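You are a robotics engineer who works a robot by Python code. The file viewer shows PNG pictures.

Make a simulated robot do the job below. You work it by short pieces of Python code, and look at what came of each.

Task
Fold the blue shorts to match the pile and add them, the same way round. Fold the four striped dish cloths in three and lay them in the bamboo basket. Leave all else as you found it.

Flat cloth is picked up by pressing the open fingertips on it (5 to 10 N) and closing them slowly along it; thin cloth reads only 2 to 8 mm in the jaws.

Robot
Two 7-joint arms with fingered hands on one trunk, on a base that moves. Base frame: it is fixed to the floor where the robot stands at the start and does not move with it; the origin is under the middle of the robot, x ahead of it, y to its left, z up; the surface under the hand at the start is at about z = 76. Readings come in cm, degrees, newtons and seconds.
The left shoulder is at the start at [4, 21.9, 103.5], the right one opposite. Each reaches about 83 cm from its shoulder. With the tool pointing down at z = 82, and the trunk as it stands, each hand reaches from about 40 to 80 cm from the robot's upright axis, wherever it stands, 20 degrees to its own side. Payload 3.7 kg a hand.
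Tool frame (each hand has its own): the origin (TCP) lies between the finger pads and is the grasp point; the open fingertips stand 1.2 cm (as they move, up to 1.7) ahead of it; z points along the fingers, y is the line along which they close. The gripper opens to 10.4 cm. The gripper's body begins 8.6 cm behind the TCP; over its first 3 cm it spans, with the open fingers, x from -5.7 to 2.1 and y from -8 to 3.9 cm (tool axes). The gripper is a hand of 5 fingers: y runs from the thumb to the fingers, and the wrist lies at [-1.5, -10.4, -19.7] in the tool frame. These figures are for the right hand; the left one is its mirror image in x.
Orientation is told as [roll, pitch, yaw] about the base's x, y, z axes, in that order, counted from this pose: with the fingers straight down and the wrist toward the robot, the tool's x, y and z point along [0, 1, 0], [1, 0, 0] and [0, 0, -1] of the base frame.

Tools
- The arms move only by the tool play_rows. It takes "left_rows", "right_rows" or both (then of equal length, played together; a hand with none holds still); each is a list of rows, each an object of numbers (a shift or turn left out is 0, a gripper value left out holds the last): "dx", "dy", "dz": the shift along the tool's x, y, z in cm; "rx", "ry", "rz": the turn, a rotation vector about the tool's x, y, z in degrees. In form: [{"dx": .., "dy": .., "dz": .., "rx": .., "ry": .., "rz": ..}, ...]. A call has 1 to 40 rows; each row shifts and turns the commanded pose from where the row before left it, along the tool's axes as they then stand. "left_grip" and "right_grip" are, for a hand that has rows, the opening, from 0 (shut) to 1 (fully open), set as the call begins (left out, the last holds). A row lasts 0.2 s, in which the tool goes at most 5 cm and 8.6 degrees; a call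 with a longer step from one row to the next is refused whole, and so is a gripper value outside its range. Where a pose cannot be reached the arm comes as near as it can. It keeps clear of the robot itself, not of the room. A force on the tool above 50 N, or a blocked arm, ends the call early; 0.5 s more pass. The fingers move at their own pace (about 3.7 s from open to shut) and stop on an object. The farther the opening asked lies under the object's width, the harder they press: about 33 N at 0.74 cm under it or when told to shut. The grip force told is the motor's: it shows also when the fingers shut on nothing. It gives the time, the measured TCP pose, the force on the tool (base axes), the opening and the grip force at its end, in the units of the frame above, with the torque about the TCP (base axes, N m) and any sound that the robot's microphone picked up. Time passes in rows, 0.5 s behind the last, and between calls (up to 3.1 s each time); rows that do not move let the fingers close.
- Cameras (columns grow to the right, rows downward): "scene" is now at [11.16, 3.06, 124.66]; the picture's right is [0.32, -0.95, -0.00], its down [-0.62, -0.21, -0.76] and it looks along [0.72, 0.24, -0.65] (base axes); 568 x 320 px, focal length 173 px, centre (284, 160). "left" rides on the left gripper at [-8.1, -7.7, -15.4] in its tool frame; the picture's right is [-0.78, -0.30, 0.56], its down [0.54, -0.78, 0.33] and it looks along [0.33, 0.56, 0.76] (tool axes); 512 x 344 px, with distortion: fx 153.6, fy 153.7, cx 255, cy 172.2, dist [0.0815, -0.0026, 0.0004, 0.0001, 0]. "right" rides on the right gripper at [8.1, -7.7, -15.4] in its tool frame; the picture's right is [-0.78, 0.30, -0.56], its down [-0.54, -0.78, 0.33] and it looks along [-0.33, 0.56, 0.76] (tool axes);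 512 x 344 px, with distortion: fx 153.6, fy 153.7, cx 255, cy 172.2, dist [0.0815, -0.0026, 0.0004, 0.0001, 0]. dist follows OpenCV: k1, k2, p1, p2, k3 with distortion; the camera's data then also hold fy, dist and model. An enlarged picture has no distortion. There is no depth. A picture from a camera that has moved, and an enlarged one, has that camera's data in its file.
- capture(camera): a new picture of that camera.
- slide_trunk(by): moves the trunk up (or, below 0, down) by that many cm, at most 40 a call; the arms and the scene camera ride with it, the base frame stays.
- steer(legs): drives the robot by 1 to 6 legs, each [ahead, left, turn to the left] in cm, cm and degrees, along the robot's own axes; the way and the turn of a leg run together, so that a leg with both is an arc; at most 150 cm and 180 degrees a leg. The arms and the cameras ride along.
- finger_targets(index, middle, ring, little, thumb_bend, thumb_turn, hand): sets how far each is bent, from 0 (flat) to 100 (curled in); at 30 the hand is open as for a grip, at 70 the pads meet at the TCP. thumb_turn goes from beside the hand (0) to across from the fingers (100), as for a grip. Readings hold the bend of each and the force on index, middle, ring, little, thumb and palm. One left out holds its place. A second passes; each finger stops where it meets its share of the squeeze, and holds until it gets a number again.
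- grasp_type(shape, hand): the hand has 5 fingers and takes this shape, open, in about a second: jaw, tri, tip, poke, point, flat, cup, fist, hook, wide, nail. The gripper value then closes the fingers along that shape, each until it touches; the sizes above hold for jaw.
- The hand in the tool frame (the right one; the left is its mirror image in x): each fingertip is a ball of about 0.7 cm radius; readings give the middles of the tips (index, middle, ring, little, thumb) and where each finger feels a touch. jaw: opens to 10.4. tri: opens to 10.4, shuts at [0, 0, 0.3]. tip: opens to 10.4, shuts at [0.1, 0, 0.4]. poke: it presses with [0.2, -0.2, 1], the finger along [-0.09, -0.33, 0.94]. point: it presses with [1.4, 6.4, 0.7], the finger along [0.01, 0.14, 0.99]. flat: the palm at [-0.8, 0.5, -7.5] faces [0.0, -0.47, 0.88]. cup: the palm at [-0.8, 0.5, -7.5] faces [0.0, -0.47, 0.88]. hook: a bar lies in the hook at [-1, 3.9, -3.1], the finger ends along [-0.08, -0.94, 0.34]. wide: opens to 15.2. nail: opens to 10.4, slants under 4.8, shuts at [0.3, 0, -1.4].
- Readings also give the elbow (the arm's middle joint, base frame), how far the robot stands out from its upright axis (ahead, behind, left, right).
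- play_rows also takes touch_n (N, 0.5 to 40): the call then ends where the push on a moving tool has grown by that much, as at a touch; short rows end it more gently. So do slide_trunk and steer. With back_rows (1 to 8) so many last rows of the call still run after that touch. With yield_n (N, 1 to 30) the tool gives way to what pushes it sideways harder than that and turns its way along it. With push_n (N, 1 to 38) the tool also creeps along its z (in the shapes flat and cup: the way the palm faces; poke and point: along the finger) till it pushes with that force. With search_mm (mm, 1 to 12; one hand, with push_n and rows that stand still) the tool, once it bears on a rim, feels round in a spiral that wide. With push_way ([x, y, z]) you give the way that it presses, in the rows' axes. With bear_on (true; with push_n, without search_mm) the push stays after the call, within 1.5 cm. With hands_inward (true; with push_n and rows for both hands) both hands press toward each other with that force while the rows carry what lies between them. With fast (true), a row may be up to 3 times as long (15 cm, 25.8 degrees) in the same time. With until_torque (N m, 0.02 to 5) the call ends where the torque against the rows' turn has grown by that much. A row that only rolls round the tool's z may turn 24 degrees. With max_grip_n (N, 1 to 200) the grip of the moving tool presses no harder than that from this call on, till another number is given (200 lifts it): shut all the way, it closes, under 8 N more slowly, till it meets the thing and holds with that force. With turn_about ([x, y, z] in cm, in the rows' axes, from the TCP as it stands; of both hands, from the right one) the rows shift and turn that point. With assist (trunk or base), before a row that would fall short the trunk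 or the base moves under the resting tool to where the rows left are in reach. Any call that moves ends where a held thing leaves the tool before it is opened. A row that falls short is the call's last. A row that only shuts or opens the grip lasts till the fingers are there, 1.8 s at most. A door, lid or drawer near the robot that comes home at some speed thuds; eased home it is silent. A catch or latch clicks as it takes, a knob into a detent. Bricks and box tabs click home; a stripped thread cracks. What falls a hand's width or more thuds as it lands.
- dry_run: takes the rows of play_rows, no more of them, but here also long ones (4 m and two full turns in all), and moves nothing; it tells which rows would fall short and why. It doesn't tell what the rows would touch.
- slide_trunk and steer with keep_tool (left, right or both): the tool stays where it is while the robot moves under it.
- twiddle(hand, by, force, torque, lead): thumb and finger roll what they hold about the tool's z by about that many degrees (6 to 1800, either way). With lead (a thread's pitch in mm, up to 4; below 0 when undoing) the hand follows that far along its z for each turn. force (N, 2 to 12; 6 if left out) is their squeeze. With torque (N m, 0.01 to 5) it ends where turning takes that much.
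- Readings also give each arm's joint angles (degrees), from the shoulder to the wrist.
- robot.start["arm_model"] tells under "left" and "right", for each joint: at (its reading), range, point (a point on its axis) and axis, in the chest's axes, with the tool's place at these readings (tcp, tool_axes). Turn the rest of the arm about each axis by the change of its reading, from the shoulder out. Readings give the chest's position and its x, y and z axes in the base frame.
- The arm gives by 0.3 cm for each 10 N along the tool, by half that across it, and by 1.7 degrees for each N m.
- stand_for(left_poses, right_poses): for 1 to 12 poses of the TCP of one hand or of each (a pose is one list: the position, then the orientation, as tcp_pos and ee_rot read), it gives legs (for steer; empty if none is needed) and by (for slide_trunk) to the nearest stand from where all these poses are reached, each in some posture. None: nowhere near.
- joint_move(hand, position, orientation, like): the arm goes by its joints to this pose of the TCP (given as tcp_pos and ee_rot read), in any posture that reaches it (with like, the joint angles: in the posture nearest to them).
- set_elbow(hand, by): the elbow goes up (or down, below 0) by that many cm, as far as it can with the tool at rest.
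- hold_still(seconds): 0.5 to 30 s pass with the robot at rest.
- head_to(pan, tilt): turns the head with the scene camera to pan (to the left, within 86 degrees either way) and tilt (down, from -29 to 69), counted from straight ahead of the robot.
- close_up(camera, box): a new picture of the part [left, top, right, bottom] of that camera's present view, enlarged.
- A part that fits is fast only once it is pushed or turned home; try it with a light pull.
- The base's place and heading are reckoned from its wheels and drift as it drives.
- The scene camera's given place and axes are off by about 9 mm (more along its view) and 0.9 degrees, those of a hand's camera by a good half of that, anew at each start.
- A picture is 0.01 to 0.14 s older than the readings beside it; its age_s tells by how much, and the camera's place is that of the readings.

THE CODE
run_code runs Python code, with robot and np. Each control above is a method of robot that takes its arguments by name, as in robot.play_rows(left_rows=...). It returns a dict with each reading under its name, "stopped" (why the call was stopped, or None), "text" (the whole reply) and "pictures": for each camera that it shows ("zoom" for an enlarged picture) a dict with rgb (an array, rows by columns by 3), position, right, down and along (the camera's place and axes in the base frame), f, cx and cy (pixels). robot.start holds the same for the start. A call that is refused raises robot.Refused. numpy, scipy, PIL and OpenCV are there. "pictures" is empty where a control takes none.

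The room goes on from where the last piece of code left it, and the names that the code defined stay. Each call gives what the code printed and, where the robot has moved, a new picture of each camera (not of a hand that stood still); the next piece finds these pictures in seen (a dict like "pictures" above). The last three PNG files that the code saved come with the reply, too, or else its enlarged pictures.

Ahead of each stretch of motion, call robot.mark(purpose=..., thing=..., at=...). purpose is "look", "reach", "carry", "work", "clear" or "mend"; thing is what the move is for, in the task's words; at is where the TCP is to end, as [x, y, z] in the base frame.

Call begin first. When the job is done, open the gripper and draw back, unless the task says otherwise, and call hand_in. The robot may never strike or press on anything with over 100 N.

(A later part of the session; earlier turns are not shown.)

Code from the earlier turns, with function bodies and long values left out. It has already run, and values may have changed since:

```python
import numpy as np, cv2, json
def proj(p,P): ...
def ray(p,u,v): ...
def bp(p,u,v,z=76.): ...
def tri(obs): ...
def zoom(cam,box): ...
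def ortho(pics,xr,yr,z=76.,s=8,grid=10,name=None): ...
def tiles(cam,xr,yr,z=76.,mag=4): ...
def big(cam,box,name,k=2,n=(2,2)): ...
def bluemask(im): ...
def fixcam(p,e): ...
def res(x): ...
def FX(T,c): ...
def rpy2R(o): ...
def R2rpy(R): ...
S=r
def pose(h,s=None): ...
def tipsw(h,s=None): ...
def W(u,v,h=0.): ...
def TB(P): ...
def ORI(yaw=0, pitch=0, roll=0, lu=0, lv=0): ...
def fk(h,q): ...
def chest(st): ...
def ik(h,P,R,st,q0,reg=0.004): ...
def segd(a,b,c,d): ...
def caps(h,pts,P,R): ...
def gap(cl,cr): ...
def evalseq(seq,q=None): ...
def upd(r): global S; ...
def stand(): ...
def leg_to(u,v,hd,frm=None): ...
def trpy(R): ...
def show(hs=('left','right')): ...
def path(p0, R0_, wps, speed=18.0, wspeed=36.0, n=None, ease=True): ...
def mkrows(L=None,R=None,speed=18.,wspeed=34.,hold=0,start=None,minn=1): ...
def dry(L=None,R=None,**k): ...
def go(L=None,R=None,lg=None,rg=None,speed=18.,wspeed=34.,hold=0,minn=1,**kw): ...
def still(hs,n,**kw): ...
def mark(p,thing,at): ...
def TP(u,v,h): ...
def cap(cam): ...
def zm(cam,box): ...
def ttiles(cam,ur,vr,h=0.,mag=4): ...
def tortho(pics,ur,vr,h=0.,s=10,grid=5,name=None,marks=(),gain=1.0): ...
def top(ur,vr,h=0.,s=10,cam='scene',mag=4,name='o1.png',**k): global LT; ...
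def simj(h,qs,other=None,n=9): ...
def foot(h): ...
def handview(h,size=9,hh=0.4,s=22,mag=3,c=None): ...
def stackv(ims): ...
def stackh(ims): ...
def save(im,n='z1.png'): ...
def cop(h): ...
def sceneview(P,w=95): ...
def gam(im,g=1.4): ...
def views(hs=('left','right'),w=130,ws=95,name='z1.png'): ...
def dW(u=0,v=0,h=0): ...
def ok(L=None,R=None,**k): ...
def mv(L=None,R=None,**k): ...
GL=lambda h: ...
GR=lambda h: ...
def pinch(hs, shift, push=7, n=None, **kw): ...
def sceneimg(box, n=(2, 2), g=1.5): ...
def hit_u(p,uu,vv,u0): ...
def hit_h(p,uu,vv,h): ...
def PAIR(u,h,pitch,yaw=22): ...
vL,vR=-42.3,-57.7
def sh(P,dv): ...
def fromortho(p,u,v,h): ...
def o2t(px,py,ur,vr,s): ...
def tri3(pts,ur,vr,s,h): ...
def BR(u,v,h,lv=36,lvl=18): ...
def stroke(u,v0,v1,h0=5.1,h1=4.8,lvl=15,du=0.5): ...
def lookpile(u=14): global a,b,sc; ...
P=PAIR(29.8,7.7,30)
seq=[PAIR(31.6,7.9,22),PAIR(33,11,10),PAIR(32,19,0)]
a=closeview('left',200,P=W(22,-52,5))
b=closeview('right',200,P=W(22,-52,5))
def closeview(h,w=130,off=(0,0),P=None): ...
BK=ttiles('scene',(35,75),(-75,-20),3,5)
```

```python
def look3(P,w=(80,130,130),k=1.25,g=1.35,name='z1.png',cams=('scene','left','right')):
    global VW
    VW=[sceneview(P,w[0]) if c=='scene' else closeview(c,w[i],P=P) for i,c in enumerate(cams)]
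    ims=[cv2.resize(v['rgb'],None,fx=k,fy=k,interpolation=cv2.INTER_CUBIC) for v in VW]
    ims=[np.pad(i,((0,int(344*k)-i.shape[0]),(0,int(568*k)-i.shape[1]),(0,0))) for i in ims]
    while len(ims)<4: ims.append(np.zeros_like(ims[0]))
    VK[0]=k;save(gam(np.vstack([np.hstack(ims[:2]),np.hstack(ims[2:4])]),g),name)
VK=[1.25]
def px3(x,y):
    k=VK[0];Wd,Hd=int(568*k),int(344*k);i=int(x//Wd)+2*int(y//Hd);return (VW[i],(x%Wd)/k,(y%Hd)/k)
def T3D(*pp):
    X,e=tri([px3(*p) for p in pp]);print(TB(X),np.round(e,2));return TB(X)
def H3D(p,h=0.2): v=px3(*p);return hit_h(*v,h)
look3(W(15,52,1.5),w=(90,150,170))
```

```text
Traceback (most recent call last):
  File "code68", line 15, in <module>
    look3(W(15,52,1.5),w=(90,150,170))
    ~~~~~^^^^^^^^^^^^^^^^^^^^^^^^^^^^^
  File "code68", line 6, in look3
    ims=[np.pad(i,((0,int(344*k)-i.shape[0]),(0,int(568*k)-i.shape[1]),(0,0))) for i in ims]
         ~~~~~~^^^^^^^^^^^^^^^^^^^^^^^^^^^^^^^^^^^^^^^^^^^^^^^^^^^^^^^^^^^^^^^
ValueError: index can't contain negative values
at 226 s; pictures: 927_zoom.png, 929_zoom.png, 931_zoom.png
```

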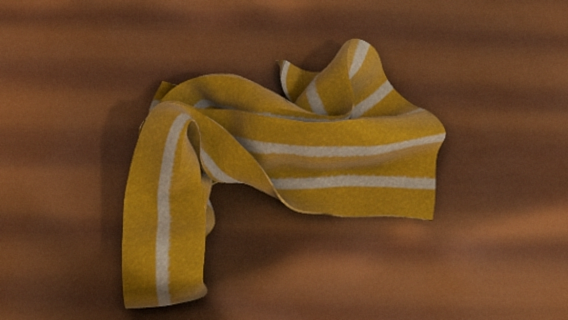

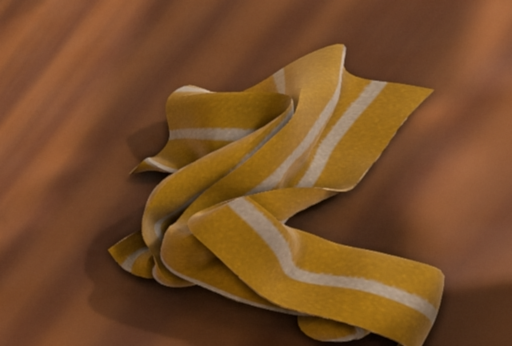

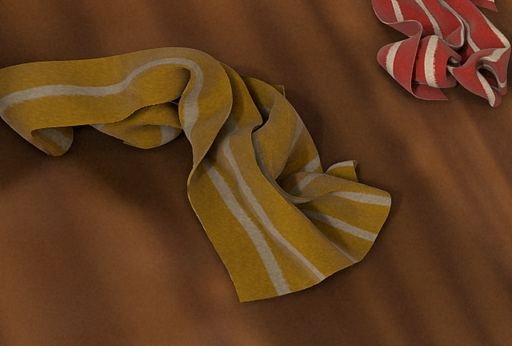

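```python
def look3(P,w=(80,130,130),k=1.4,g=1.35,name='z1.png',cams=('scene','left','right'),extra=None):
    global VW
    VW=[sceneview(P,w[i]) if c=='scene' else closeview(c,w[i],P=P) for i,c in enumerate(cams)]+(extra or [])
    Wd,Hd=int(568*k),int(346*k);out=np.zeros((Hd*((len(VW)+1)//2),Wd*2,3),np.uint8)
    for i,v in enumerate(VW):
        im=cv2.resize(v['rgb'],None,fx=k,fy=k,interpolation=cv2.INTER_CUBIC)[:Hd,:Wd];out[(i//2)*Hd:(i//2)*Hd+im.shape[0],(i%2)*Wd:(i%2)*Wd+im.shape[1]]=im
    VK[0]=k;save(gam(out,g),name)
def px3(x,y):
    k=VK[0];Wd,Hd=int(568*k),int(346*k);i=int(x//Wd)+2*int(y//Hd);return (VW[i],(x%Wd)/k,(y%Hd)/k)
look3(W(15,53,1.5),w=(85,140,190),g=1.5)
```

```text
at 226 s; pictures: z1.png
```

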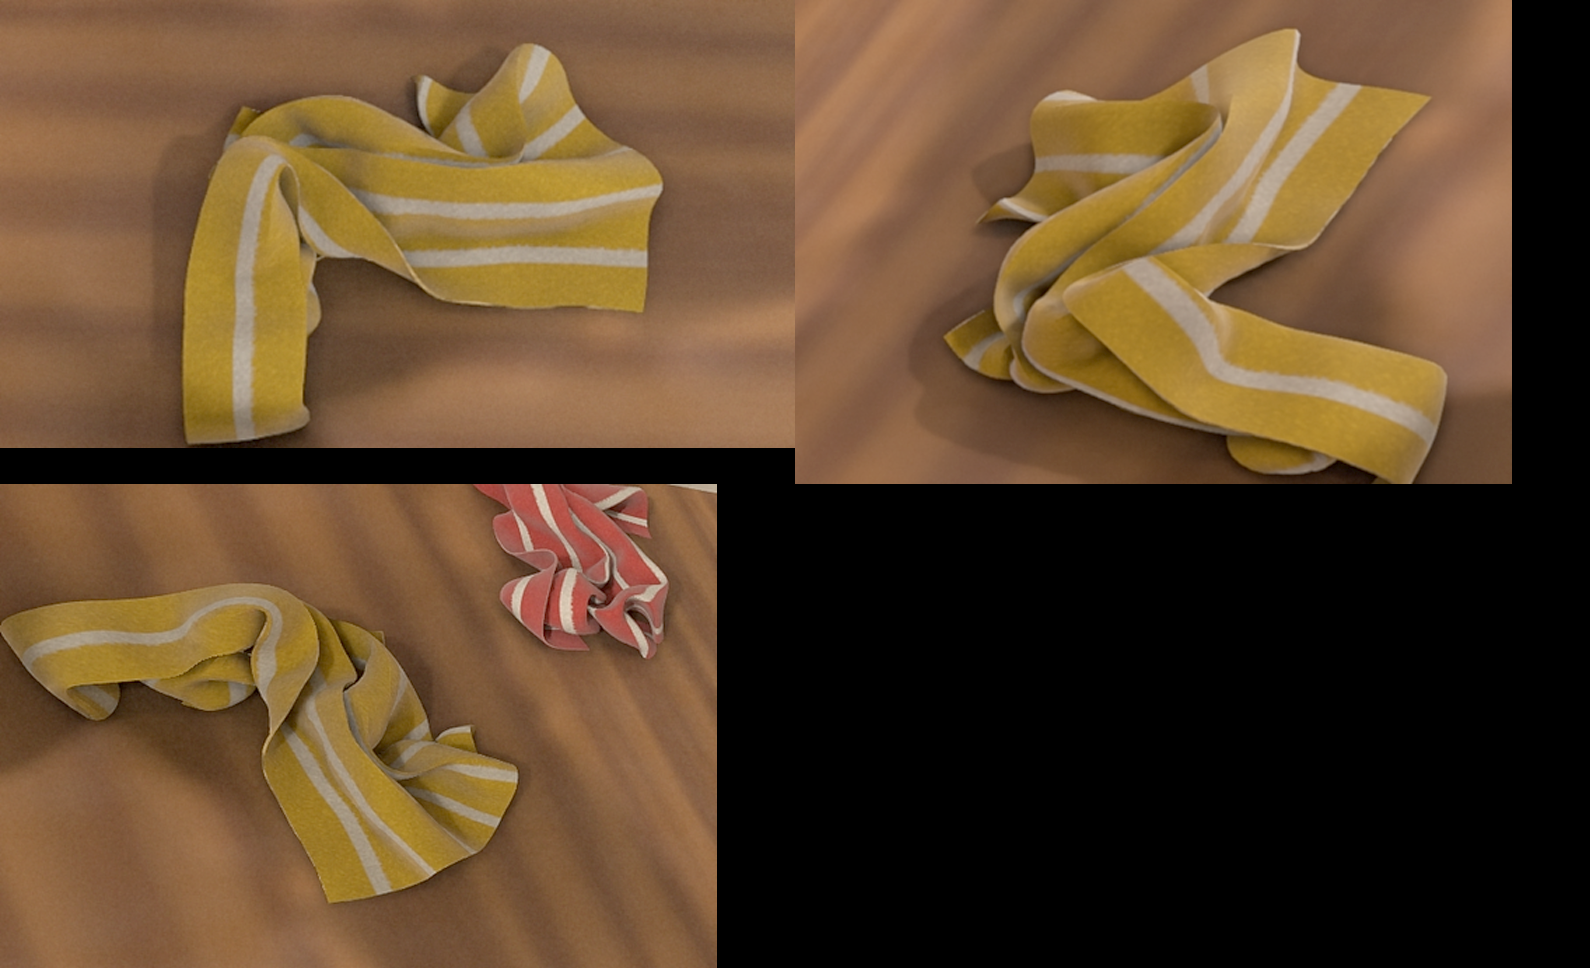

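```python
C1=T3D((643,310),(1430,97),(328,902));C2=T3D((415,78),(975,223));C3=T3D((244,107),(946,338),(383,632))
T3D((645,258),(1348,85),(380,892));T3D((660,187),(1298,32),(432,876));T3D((580,112),(1200,70),(500,820));T3D((540,46),(1070,92),(515,775))
look3(W(*C2),w=(40,60,60),g=1.6)
```

```text
[11.81 43.43 -0.08] [0.19 0.31 0.12]
[22.82 52.81  0.08] [0.19 0.19]
[20.39 59.65  1.55] [0.15 0.34 0.2 ]
[14.06 43.23 -0.01] [0.19 0.22 0.05]
[16.14 42.55  1.96] [0.21 0.25 0.11]
[19.38 45.1   2.38] [0.69 1.46 1.3 ]
[22.12 47.23  3.1 ] [0.32 0.65 0.38]
at 226 s; pictures: z1.png
```

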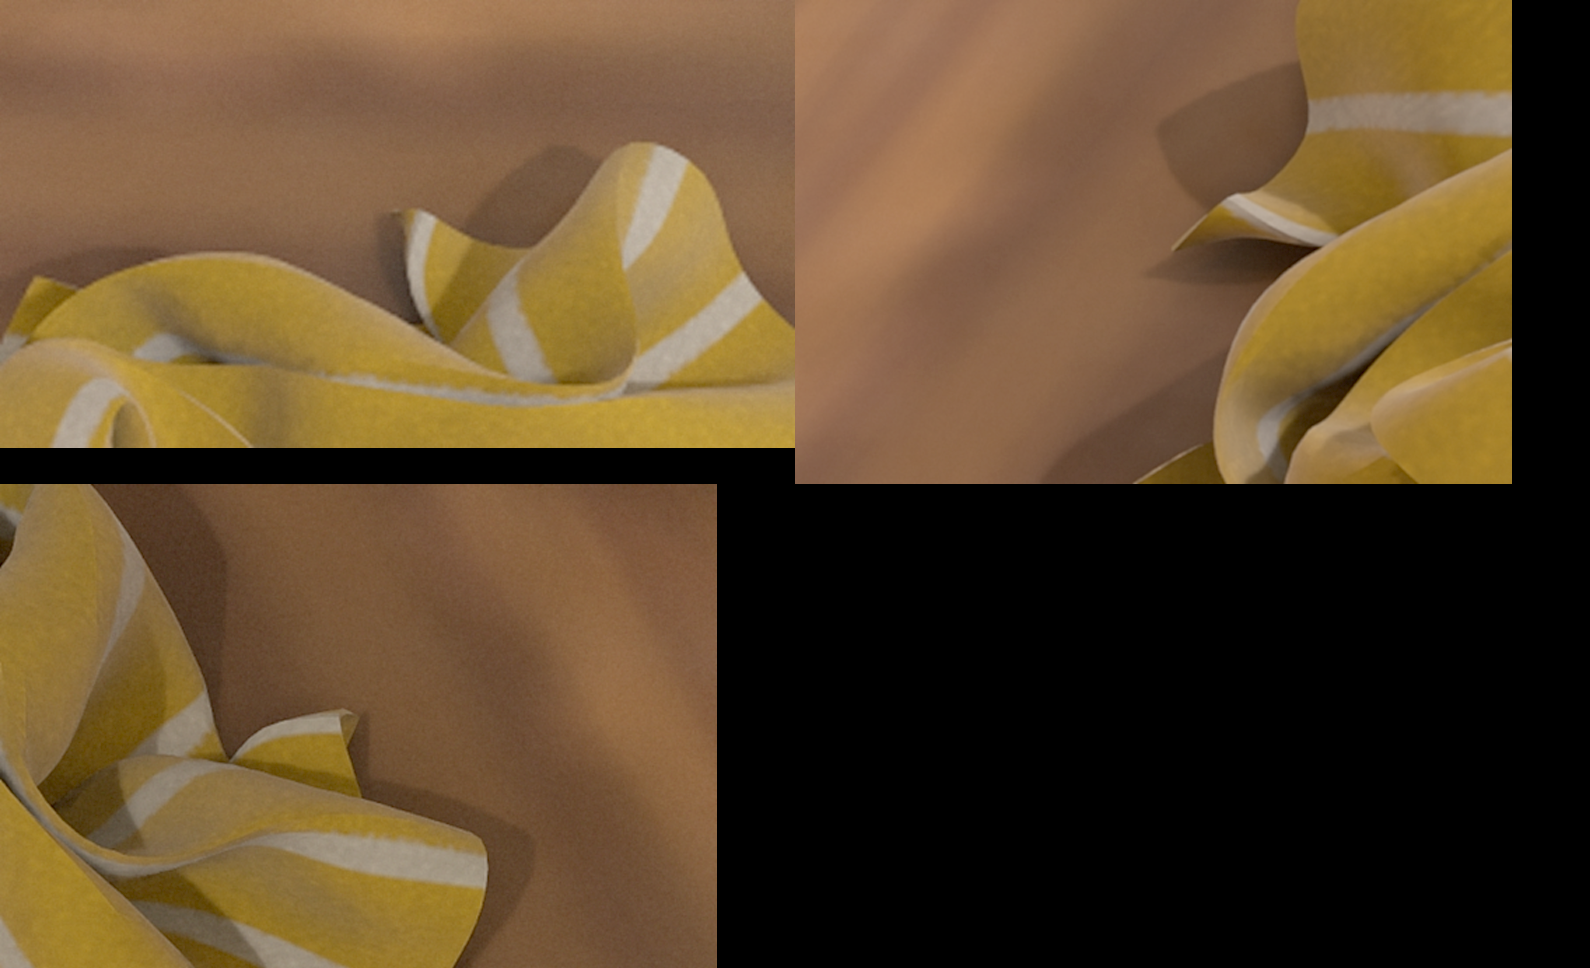

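```python
T3D((422,212),(1232,197),(342,715));T3D((392,214),(1173,250),(358,717));T3D((432,335),(1335,245),(232,760))
GL=lambda h:(W(20.9,52.7,h),ORI(-85,0,0));GR=lambda h:(W(12.7,45.1,h),ORI(0,0.5,0))
evalseq([(stand(),GL(1.3),GR(1.3))])
mark('reach','yellow striped dish cloth, corners of a short edge',GR(1.3)[0])
mv(L=[(W(21.5,58,11),ORI(-78)),GL(5.5)],R=[(W(13,41,10),ORI(5)),GR(4.5)],lg=0.36,rg=0.3);show()
a=handview('left',hh=1.2);b=handview('right',hh=0.1);save(stackv([a,b]))
```

```text
[22.07 52.19  1.39] [0.09 0.34 0.25]
[22.83 52.91  0.23] [0.11 0.3  0.19]
[20.16 52.1   0.22] [0.14 0.16 0.27]
(np.float64(-28.1), np.float64(47.5), np.float64(0.7), 114.68)  l e=0.0/0 q=[ 58  28 -71  79  88 -59 -47] el=[ 0 83 24] r e=0.0/0 q=[ 35  21 -66 115   7 -95  68] el=[-6 16 14] gap 3.1
t 229.0 stand (np.float64(-28.1), np.float64(47.5), np.float64(0.8), 114.61)
L uvh [20.87 52.73  5.53] rpy [ -0.   0. -85.] F [-0.1, -0.1, 0.3] w 3.56 g 0.1 ff [0.0, 0.0, 0.1, 0.0, 0.1, 0.1] q [ 61  31 -70  85  88 -62 -41] el [ 1. 84. 25.]
R uvh [12.64 45.19  4.52] rpy [-0.  0.  0.] F [-0.1, -0.2, -0.1] w 3.22 g 0.0 ff [0.1, 0.0, 0.0, 0.1, 0.0, 0.0] q [  43   22  -70  119   14 -100   74] el [-3. 16. 17.]
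at 229 s; pictures: scene, right, left, z1.png
```

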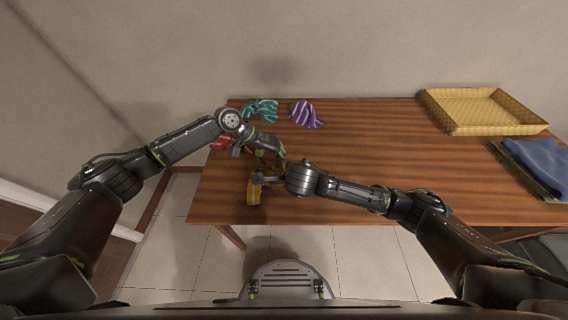

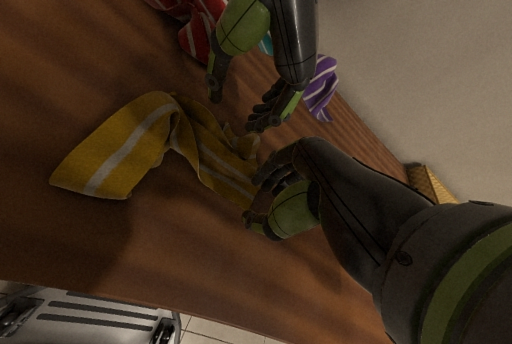

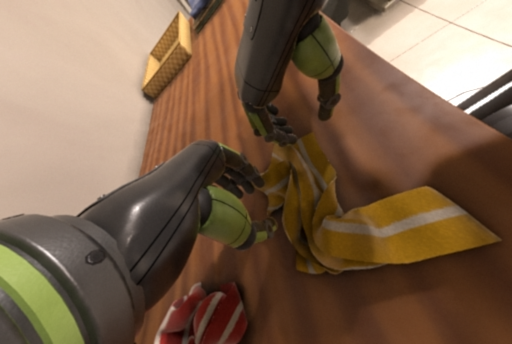

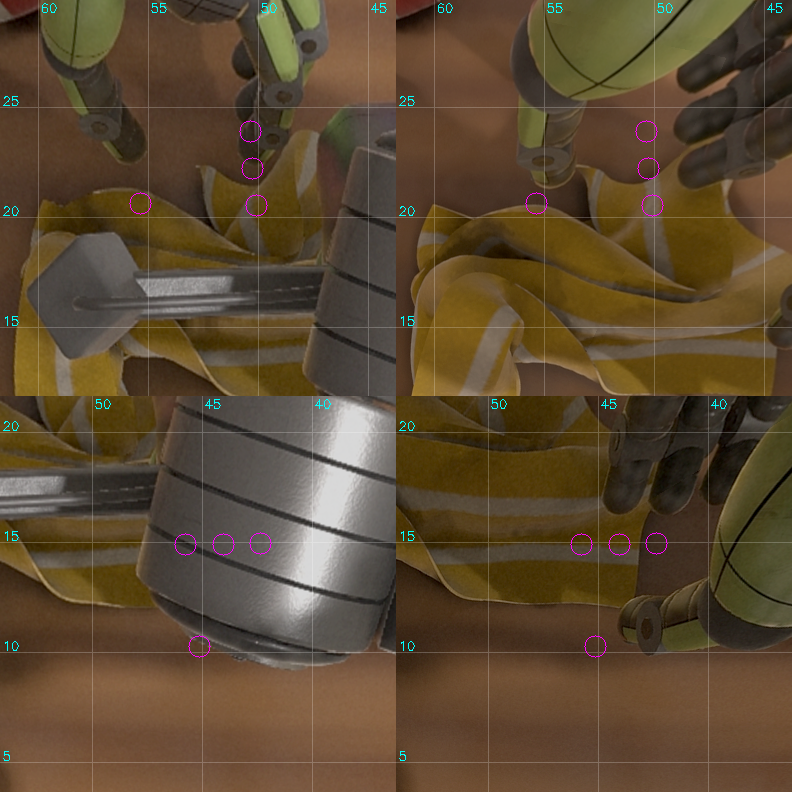

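```python
def press(L=None,R=None,push=6,h0=1.9):
    f=lambda X,h:None if X is None else [X(h)]
    hs=[h for h,X in (('left',L),('right',R)) if X]
    go(f(L,h0),f(R,h0),speed=8)
    go(f(L,0.7),f(R,0.7),speed=3,touch_n=2)
    still(hs,4,push_n=push);print('cop',[cop(h) for h in hs],'h',[round(TB(pose(h)[0])[2],2) for h in hs],'F',[S[h+'_wrist_force'][2] for h in hs])
GL=lambda h:(W(21.1,52.4,h),ORI(-85,0,0));GR=lambda h:(W(13.2,45.1,h),ORI(0,0.5,0))
press(GL,GR)
mark('work','yellow striped dish cloth, pinch the corners',GR(1.3)[0])
pinch(('left','right'),{'left':0,'right':1.4},push=6);show()
mark('carry','yellow striped dish cloth',W(25,36,43))
mv(L=[(W(22,54,8),ORI(-82))],R=[(W(13.5,41,8),ORI(20))],speed=9)
views(w=170,ws=110)
```

```text
STOPPED: stopped in row 3 (right hand): the force on the tool changed by as much as was asked; the commanded pose now lies on the row's line, as far along as the tool got
right off target by 0.6 cm 0 deg
cop [array([-0.2,  1.9]), array([0.4, 3.6])] h [np.float64(1.04), np.float64(1.28)] F [5.9, 5.3]
t 234.8 stand (np.float64(-28.2), np.float64(47.5), np.float64(0.8), 114.62)
L uvh [21.16 52.33  1.08] rpy [  0.  -0. -85.] F [-0.1, 0.9, 6.3] w 0.0 g 33.2 ff [0.0, 0.1, 0.0, 0.1, 0.0, 0.1] q [ 57  28 -70  80  87 -59 -46] el [ 0. 83. 23.]
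R uvh [14.62 45.14  1.25] rpy [ 0.  1. -0.] F [0.4, -0.2, 4.7] w 0.0 g 33.1 ff [0.0, 0.1, 0.0, 0.0, 0.0, 0.1] q [ 41  22 -71 112  12 -93  73] el [-3. 16. 16.]
at 237 s; pictures: scene, right, left, z1.png
```

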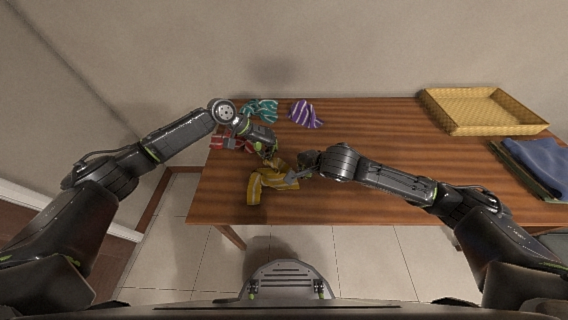

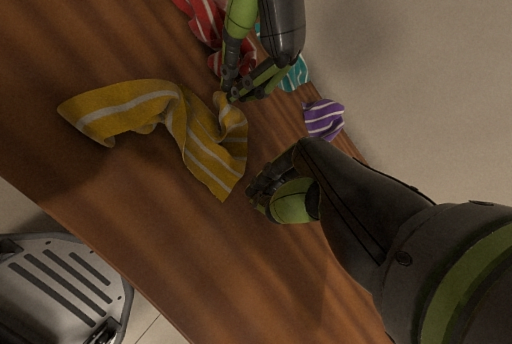

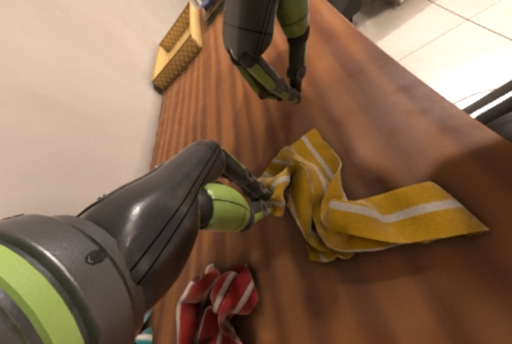

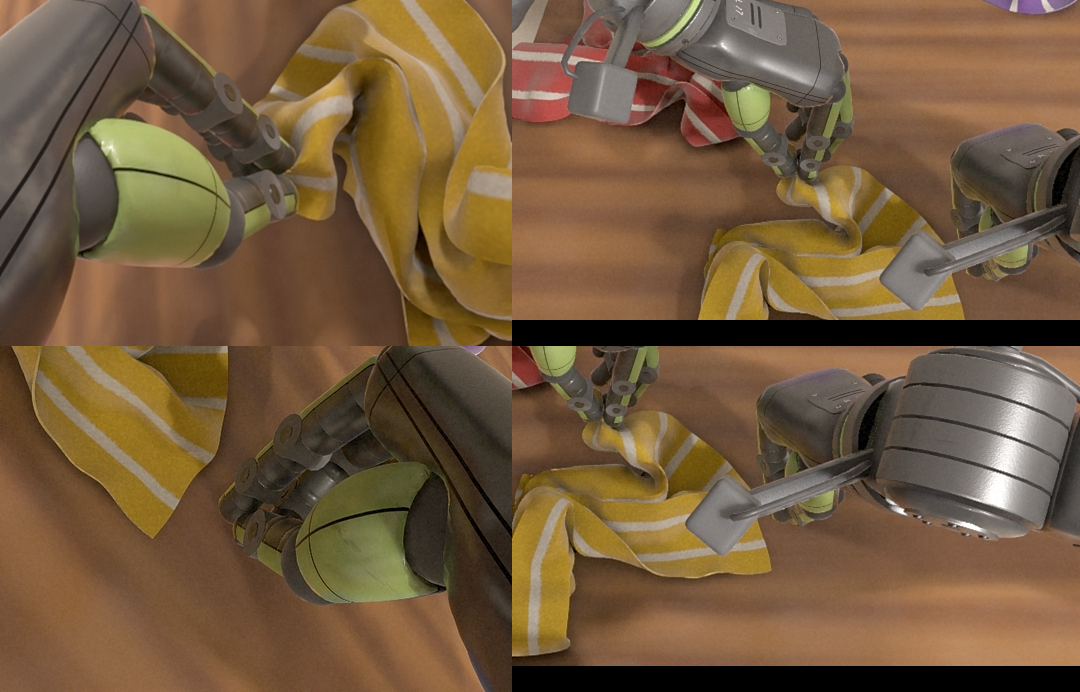

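```python
BIAS={}
def zero(hs):
    for h in hs: BIAS[h]=(np.array(S[h+'_wrist_force']),np.array(S[h+'_wrist_torque']))
def cop(h):
    p,R=pose(h);b=BIAS.get(h,(0,0));f=R.T@(np.array(S[h+'_wrist_force'])-b[0]);t=R.T@(np.array(S[h+'_wrist_torque'])-b[1])*100
    return np.round([(1.1*f[0]-t[1])/f[2],(t[0]+1.1*f[1])/f[2]],1) if abs(f[2])>1 else np.array([0.,0.])
def level(hs,push=7,tol=1.1,tries=3,aim=0.):
    for i in range(tries):
        c={h:cop(h)[1]-aim for h in hs}
        print('  cop',{h:cop(h).tolist() for h in hs},'h',[round(float(TB(pose(h)[0])[2]),2) for h in hs],'F',[S[h+'_wrist_force'][2] for h in hs])
        if max(abs(x) for x in c.values())<tol: return
        upd(robot.play_rows(push_n=push,**{h+'_rows':[{'rx':float(np.clip(-1.0*c[h],-3.5,3.5)) if abs(c[h])>=tol else 0.},{'dx':0.},{'dx':0.}] for h in hs}))
    print('  cop',{h:cop(h).tolist() for h in hs})
def press(L=None,R=None,push=7,h0=2.0,lev=True,hend=0.7):
    f=lambda X,h:None if X is None else [X(h)]
    hs=[h for h,X in (('left',L),('right',R)) if X]
    go(f(L,h0),f(R,h0),speed=8);zero(hs)
    r=robot.play_rows(touch_n=2,**mkrows(f(L,hend),f(R,hend),speed=3));globals()['S']=r
    still(hs,4,push_n=push)
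    if lev: level(hs,push)
top((4,24),(35,55),h=0.1,s=25,gain=1.5,cam='right',mag=3,name='o0.png')
print(S['right_fingertips'])
```

```text
[[0.86, 0.52, 0.4], [-1.23, 0.11, 0.34], [-2.88, 0.31, 0.14], [-4.34, 0.6, -1.17], [-0.08, -0.11, 0.17]]
at 237 s; pictures: o0.png
```

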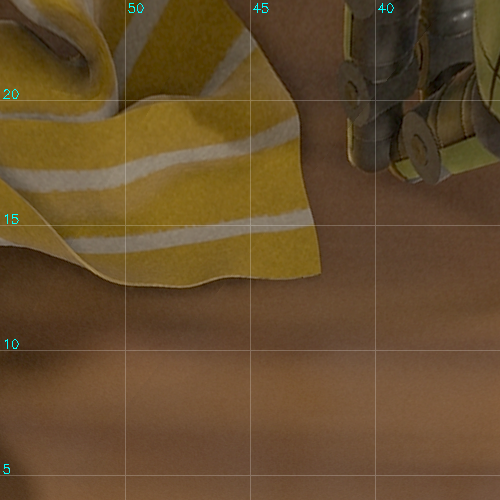

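```python
GR=lambda h:(W(15.8,44.5,h),ORI(2,-1.5,0))
mark('mend','yellow striped dish cloth, second corner',GR(1.3)[0])
mv(R=[GR(4)],rg=0.36,speed=6,hold=2)
press(R=GR);print(S['right_fingertips'],trpy(pose('right')[1]))
pinch(('right',),0,push=7)
mark('carry','yellow striped dish cloth',W(25,36,43))
mv(R=[(W(15,41,8),ORI(25))],speed=9);show()
views(w=170,ws=110)
```

```text
cop {'right': [-0.2, -2.3]} h [1.31] F [7.5]
  cop {'right': [-0.0, 3.1]} h [1.28] F [7.0]
  cop {'right': [0.1, -3.1]} h [1.31] F [6.2]
  cop {'right': [0.1, 2.8]}
[[0.55, 2.49, 0.39], [-1.13, 2.58, 0.45], [-2.73, 2.63, 0.1], [-4.26, 2.79, -1.22], [-0.04, -2.72, 0.31]] [0.1 0.2 2.5]
t 249.9 stand (np.float64(-28.1), np.float64(47.5), np.float64(0.8), 114.57)
L uvh [22.03 54.04  7.62] rpy [ -0.   0. -82.] F [-0.1, 0.1, 0.4] w 0.0 g 33.3 ff [0.0, 0.0, 0.0, 0.0, 0.0, 0.0] q [ 62  32 -67  85  88 -65 -39] el [ 1. 85. 26.]
R uvh [14.95 40.98  7.65] rpy [-0.  0. 25.] F [0.0, -0.1, -0.5] w 0.0 g 32.9 ff [0.1, 0.1, 0.1, 0.0, 0.0, 0.0] q [ 48  37 -64 122  32 -80  48] el [-3.  8. 21.]
at 250 s; pictures: scene, right, z1.png
```

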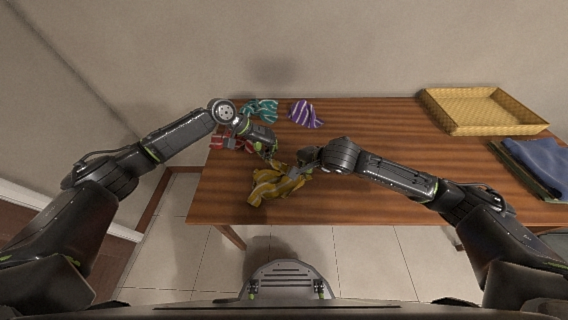

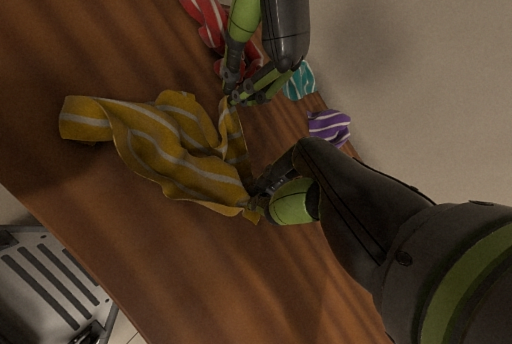

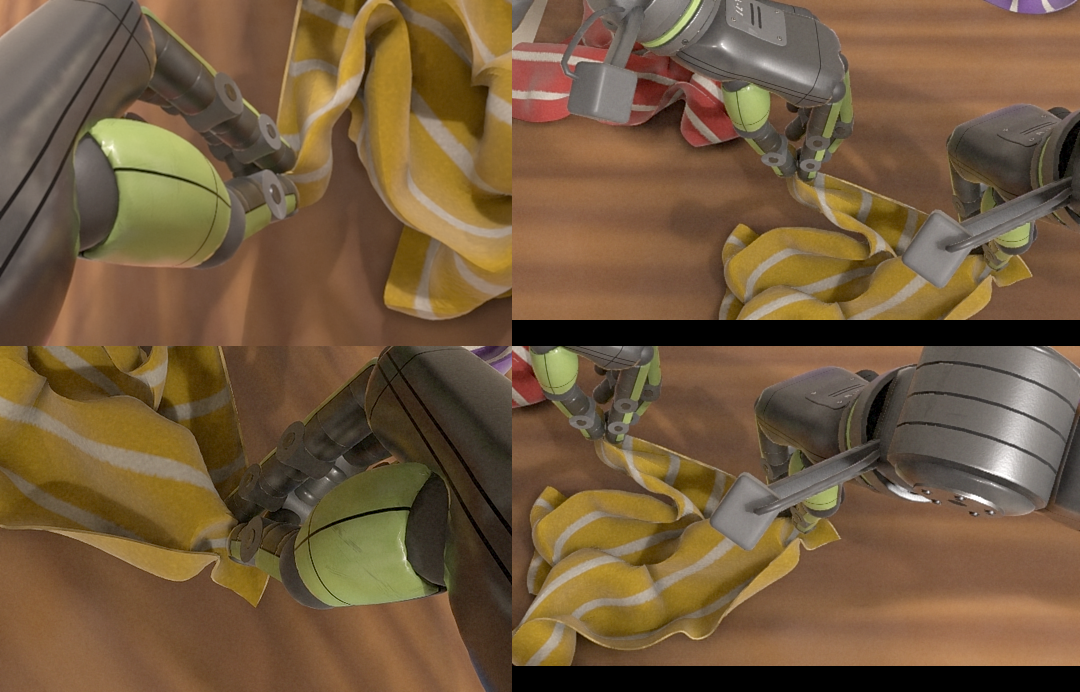

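```python
def level(hs,push=7,tol=1.6,tries=2,aim=0.,gain=0.33):
    for i in range(tries+1):
        c={h:cop(h)[1]-aim for h in hs}
        print('  cop',{h:cop(h).tolist() for h in hs},'h',[round(float(TB(pose(h)[0])[2]),2) for h in hs],'F',[S[h+'_wrist_force'][2] for h in hs],'pitch',[round(float(trpy(pose(h)[1])[1]),1) for h in hs])
        if max(abs(x) for x in c.values())<tol or i==tries: return
        upd(robot.play_rows(push_n=push,**{h+'_rows':[{'rx':float(np.clip(-gain*c[h],-3.5,3.5)) if abs(c[h])>=tol else 0.},{'dx':0.},{'dx':0.}] for h in hs}));gain*=0.6
def IN(u,vc,h,sep,yaw=70,pitch=-25,lv=0):
    return (W(u,vc+sep/2,h),ORI(-yaw,pitch,0,lv=lv)),(W(u,vc-sep/2,h),ORI(yaw,pitch,0,lv=lv))
def two(seq,**k): return mv([s[0] for s in seq],[s[1] for s in seq],**k)
seq=[((W(22,54,22),ORI(-78,-10)),(W(19,38.5,22),ORI(50,-10))),IN(24,46,44,16.5,70,-25,-20)]
evalseq([(stand(),*s_) for s_ in seq])
two(seq,speed=14);show()
q=sceneimg([215,20,375,200]);save(gam(q['rgb'],1.5))
```

```text
(np.float64(-28.1), np.float64(47.5), np.float64(0.8), 114.57)  l e=0.0/0 q=[ 70  36 -58  92  97 -68 -30] el=[ 1 87 30] r e=0.0/0 q=[ 58  44 -47 117  68 -70  11] el=[-3  5 27] gap 10.5
(np.float64(-28.1), np.float64(47.5), np.float64(0.8), 114.57)  l e=0.0/0 q=[ 82  39 -45  98  96 -60 -26] el=[ 1 89 36] r e=0.0/0 q=[ 73  38 -29  99  92 -71 -28] el=[ 1  7 33] gap 11.9
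t 253.9 stand (np.float64(-28.1), np.float64(47.5), np.float64(0.7), 114.57)
L uvh [24.   54.25 44.06] rpy [ 22. -30. -80.] F [-0.1, 0.1, -0.1] w 0.0 g 33.3 ff [0.0, 0.0, 0.0, 0.0, 0.0, 0.0] q [ 82  40 -44 100  95 -61 -25] el [ 1. 89. 36.]
R uvh [24.07 37.66 43.94] rpy [-22. -30.  80.] F [0.9, 1.5, -0.8] w 0.0 g 32.8 ff [0.1, 0.0, 0.0, 0.0, 0.0, 0.0] q [ 77  42 -36 100  96 -66 -27] el [ 0.  5. 34.]
at 255 s; pictures: scene, right, left, z1.png
```

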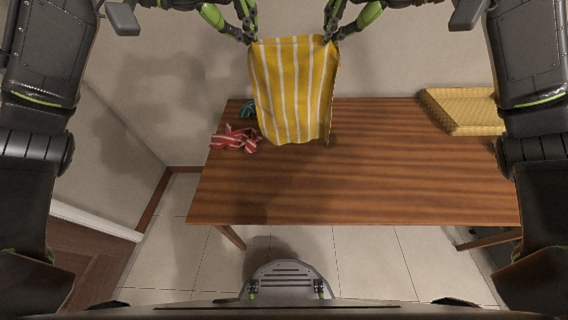

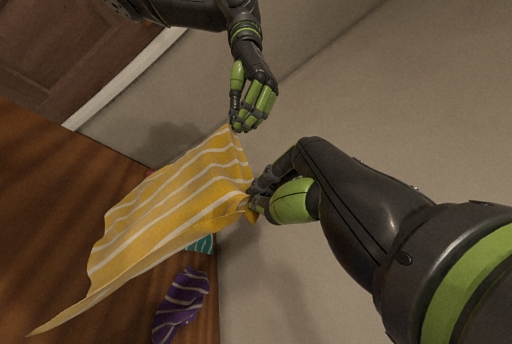

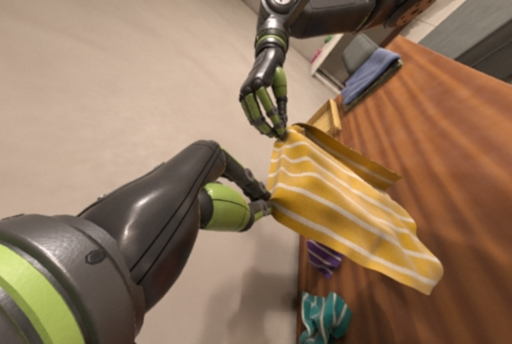

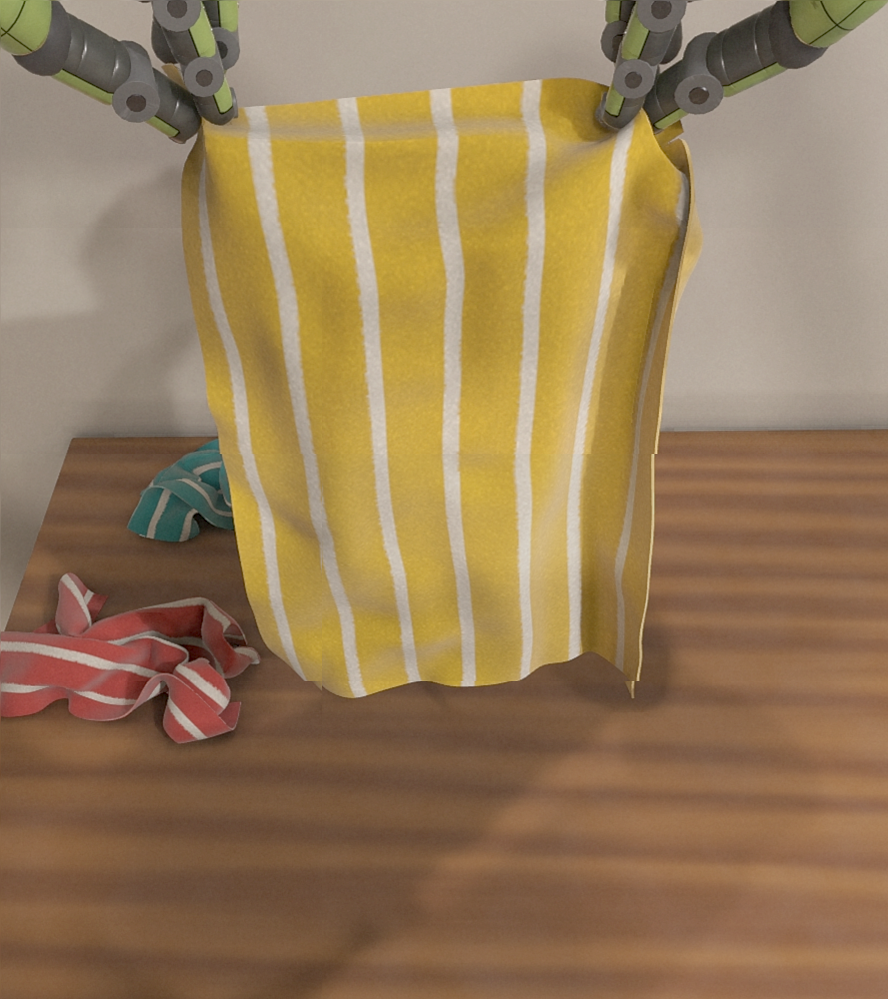

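```python
seq=[((W(24,54.3,45),ORI(-75,-35,0,lv=-45)),(W(24,37.7,43.5),ORI(100,-35,0,lv=-45)))]
evalseq([(stand(),*s_) for s_ in seq])
mark('carry','yellow striped dish cloth',W(20,-8,44))
two(seq,speed=14)
r=upd(robot.steer(legs=[leg_to(-31,2,0)]));robot.hold_still(seconds=1.0);show()
vc=TB((pose('left')[0]+pose('right')[0])/2)
look3(W(vc[0],vc[1],12),w=(170,230,230),g=1.4)
```

```text
(np.float64(-28.1), np.float64(47.5), np.float64(0.7), 114.57)  l e=0.0/0 q=[ 66  39 -32 104 101 -49 -59] el=[-1 89 29] r e=0.0/0 q=[ 74  34 -28  85 112 -82 -79] el=[ 3  9 33] gap 12.0
t 259.7 stand (np.float64(-31.1), np.float64(0.3), np.float64(0.2), 114.69)
L uvh [21.14  7.2  44.9 ] rpy [  55.  -34. -108.] F [0.1, 0.0, -0.4] w 0.0 g 32.6 ff [0.0, 0.0, 0.1, 0.1, 0.0, 0.0] q [ 67  41 -34 106 102 -48 -59] el [-4. 43. 30.]
R uvh [21.07 -9.38 43.54] rpy [-47. -18. 122.] F [1.2, 2.2, -0.8] w 0.0 g 33.1 ff [0.1, 0.1, 0.0, 0.1, 0.0, 0.1] q [ 75  35 -30  86 114 -80 -79] el [ -1. -39.  33.]
at 261 s; pictures: scene, right, left, z1.png
```

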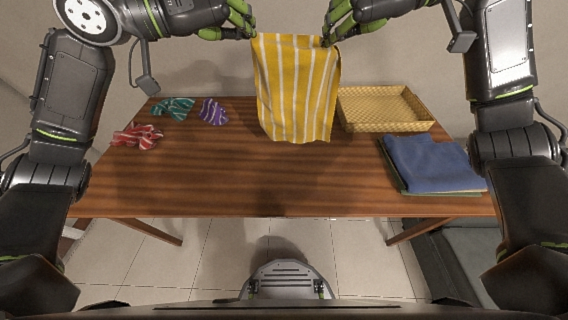

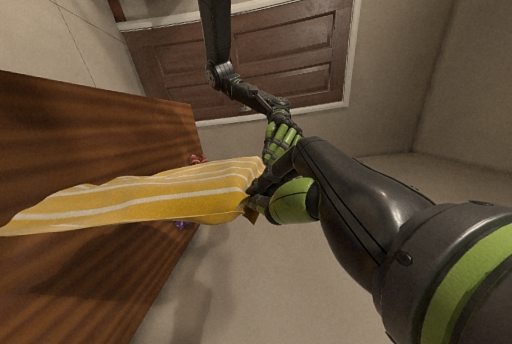

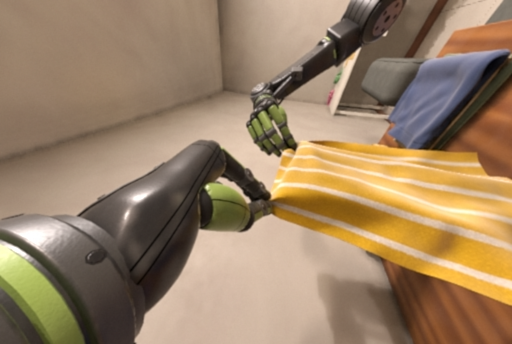

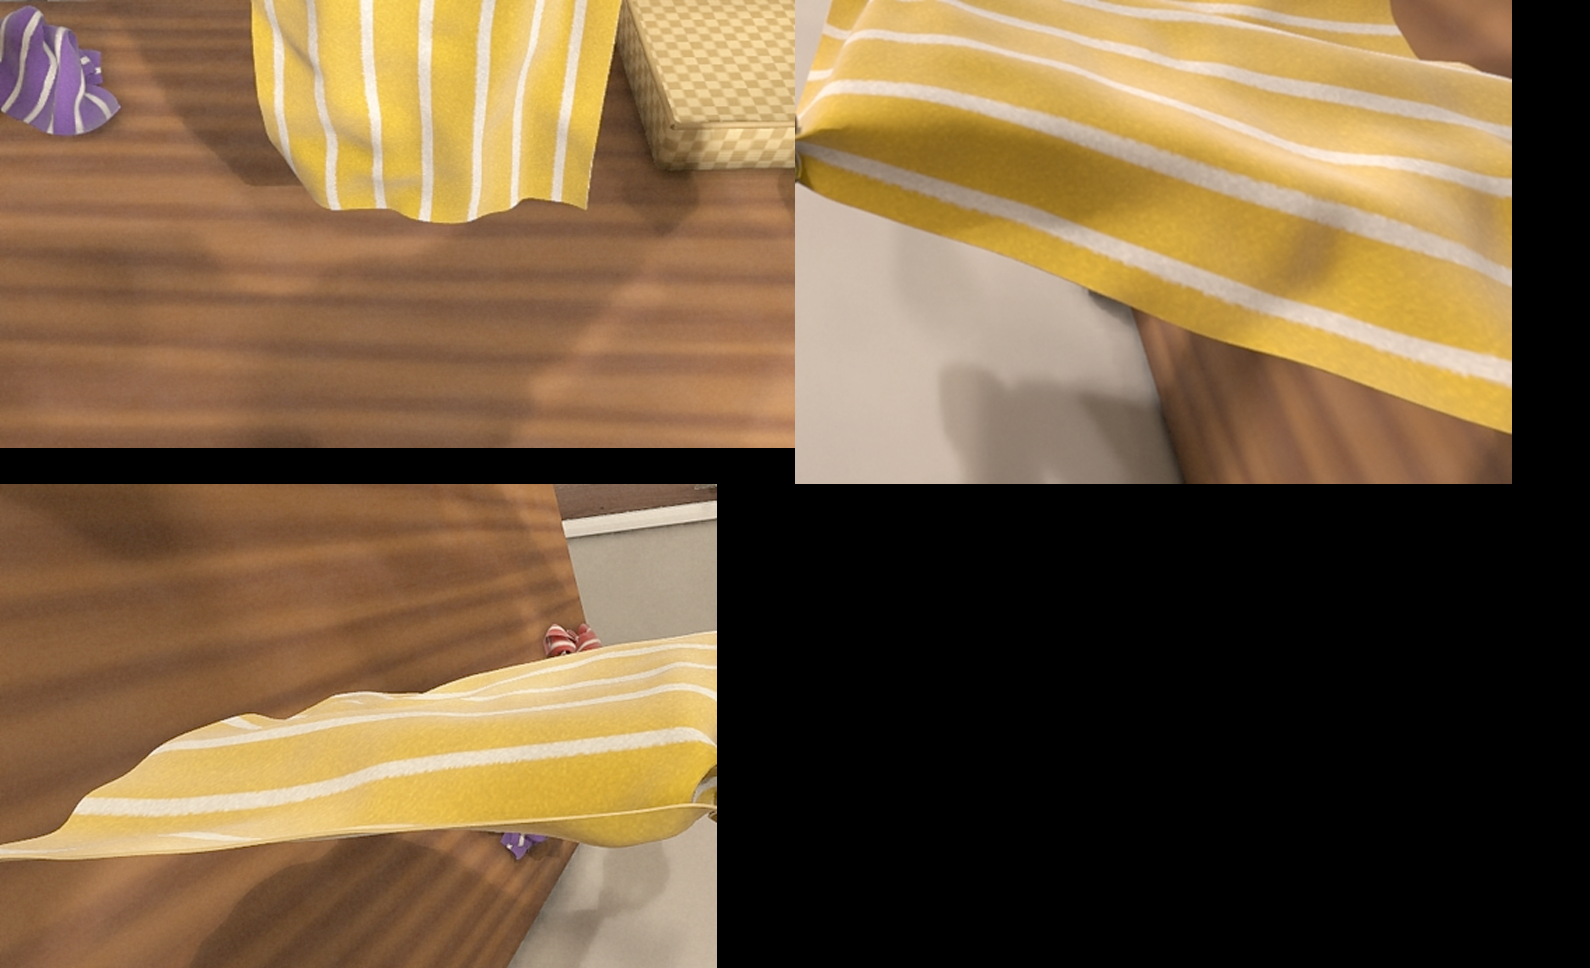

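```python
s0=VW[0];pl_=cap('left');z=zm('left',[400,115,512,190]);z2=zm('right',[0,150,150,250])
VW=[s0,z,z2]
k=1.4;Wd,Hd=int(568*k),int(346*k);out=np.zeros((2*Hd,2*Wd,3),np.uint8)
for i,v in enumerate(VW):
    im=cv2.resize(v['rgb'],None,fx=k,fy=k)[:Hd,:Wd];out[(i//2)*Hd:(i//2)*Hd+im.shape[0],(i%2)*Wd:(i%2)*Wd+im.shape[1]]=im
save(out)
```

```text
at 262 s; pictures: z1.png
```

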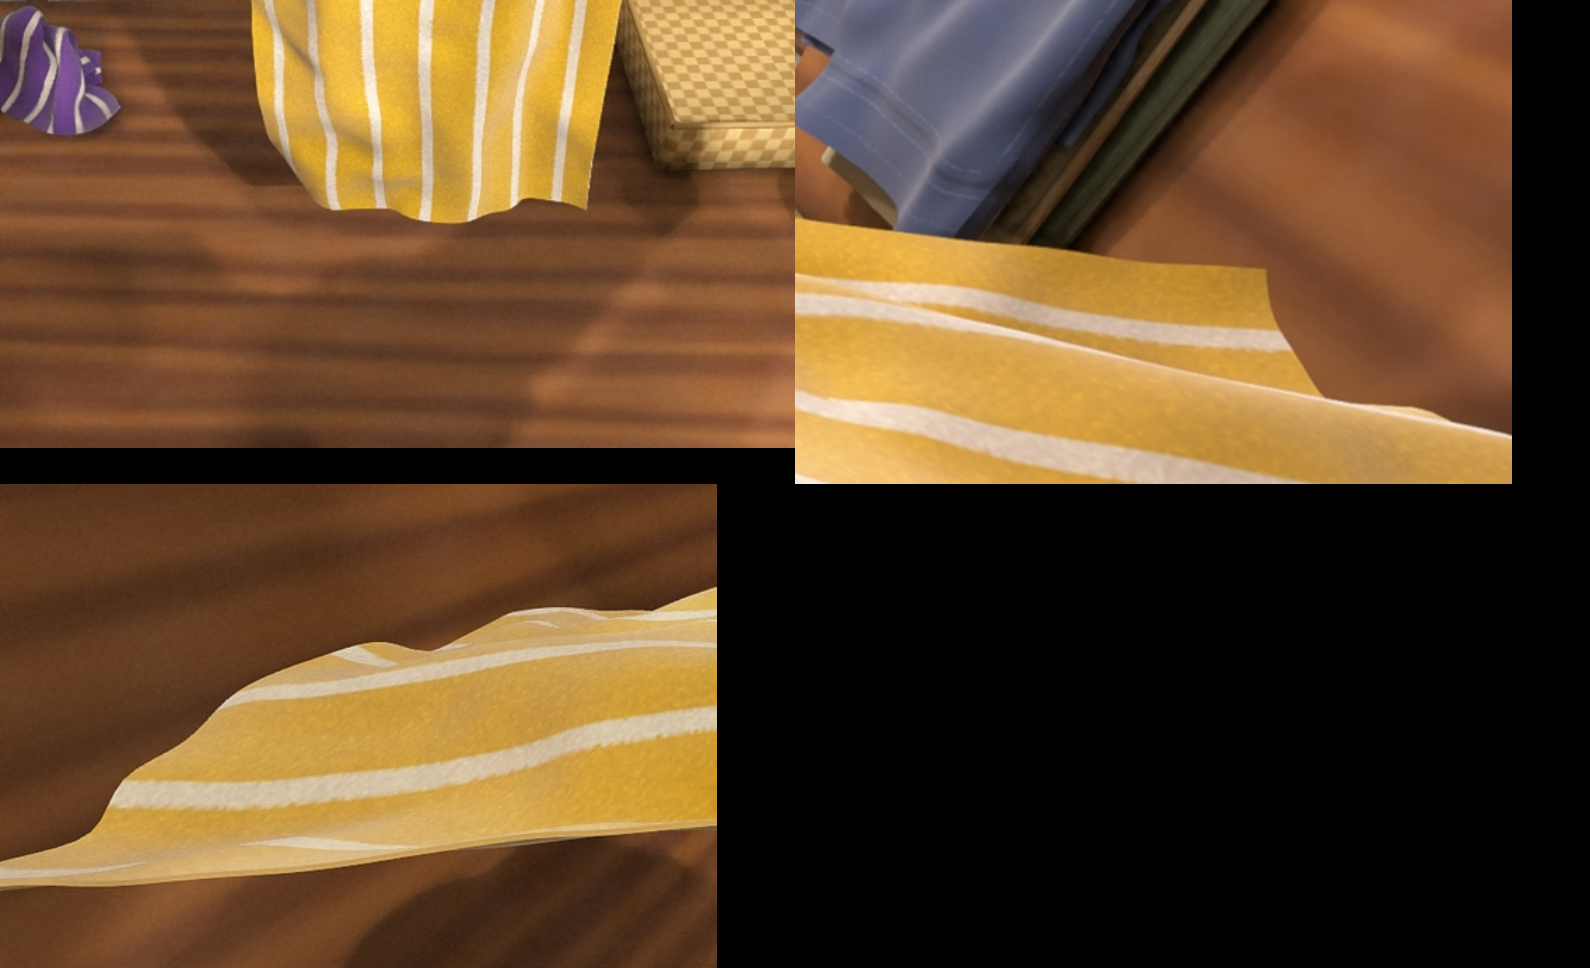

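```python
T3D((587,209),(1266,269));T3D((557,201),(1283,340));T3D((515,206),(117,795));T3D((472,221),(229,700));T3D((375,207),(338,652));
q=sceneimg([235,15,355,75]);save(gam(q['rgb'],1.2))
```

```text
[ 20.08 -14.56  13.93] [0.44 0.44]
[ 21.1  -12.6   13.87] [0.34 0.34]
[21.1  -9.59 13.97] [0.12 0.12]
[19.87 -6.35 13.8 ] [0.17 0.17]
[21.4  -0.21 11.92] [1.37 1.37]
at 262 s; pictures: z1.png
```

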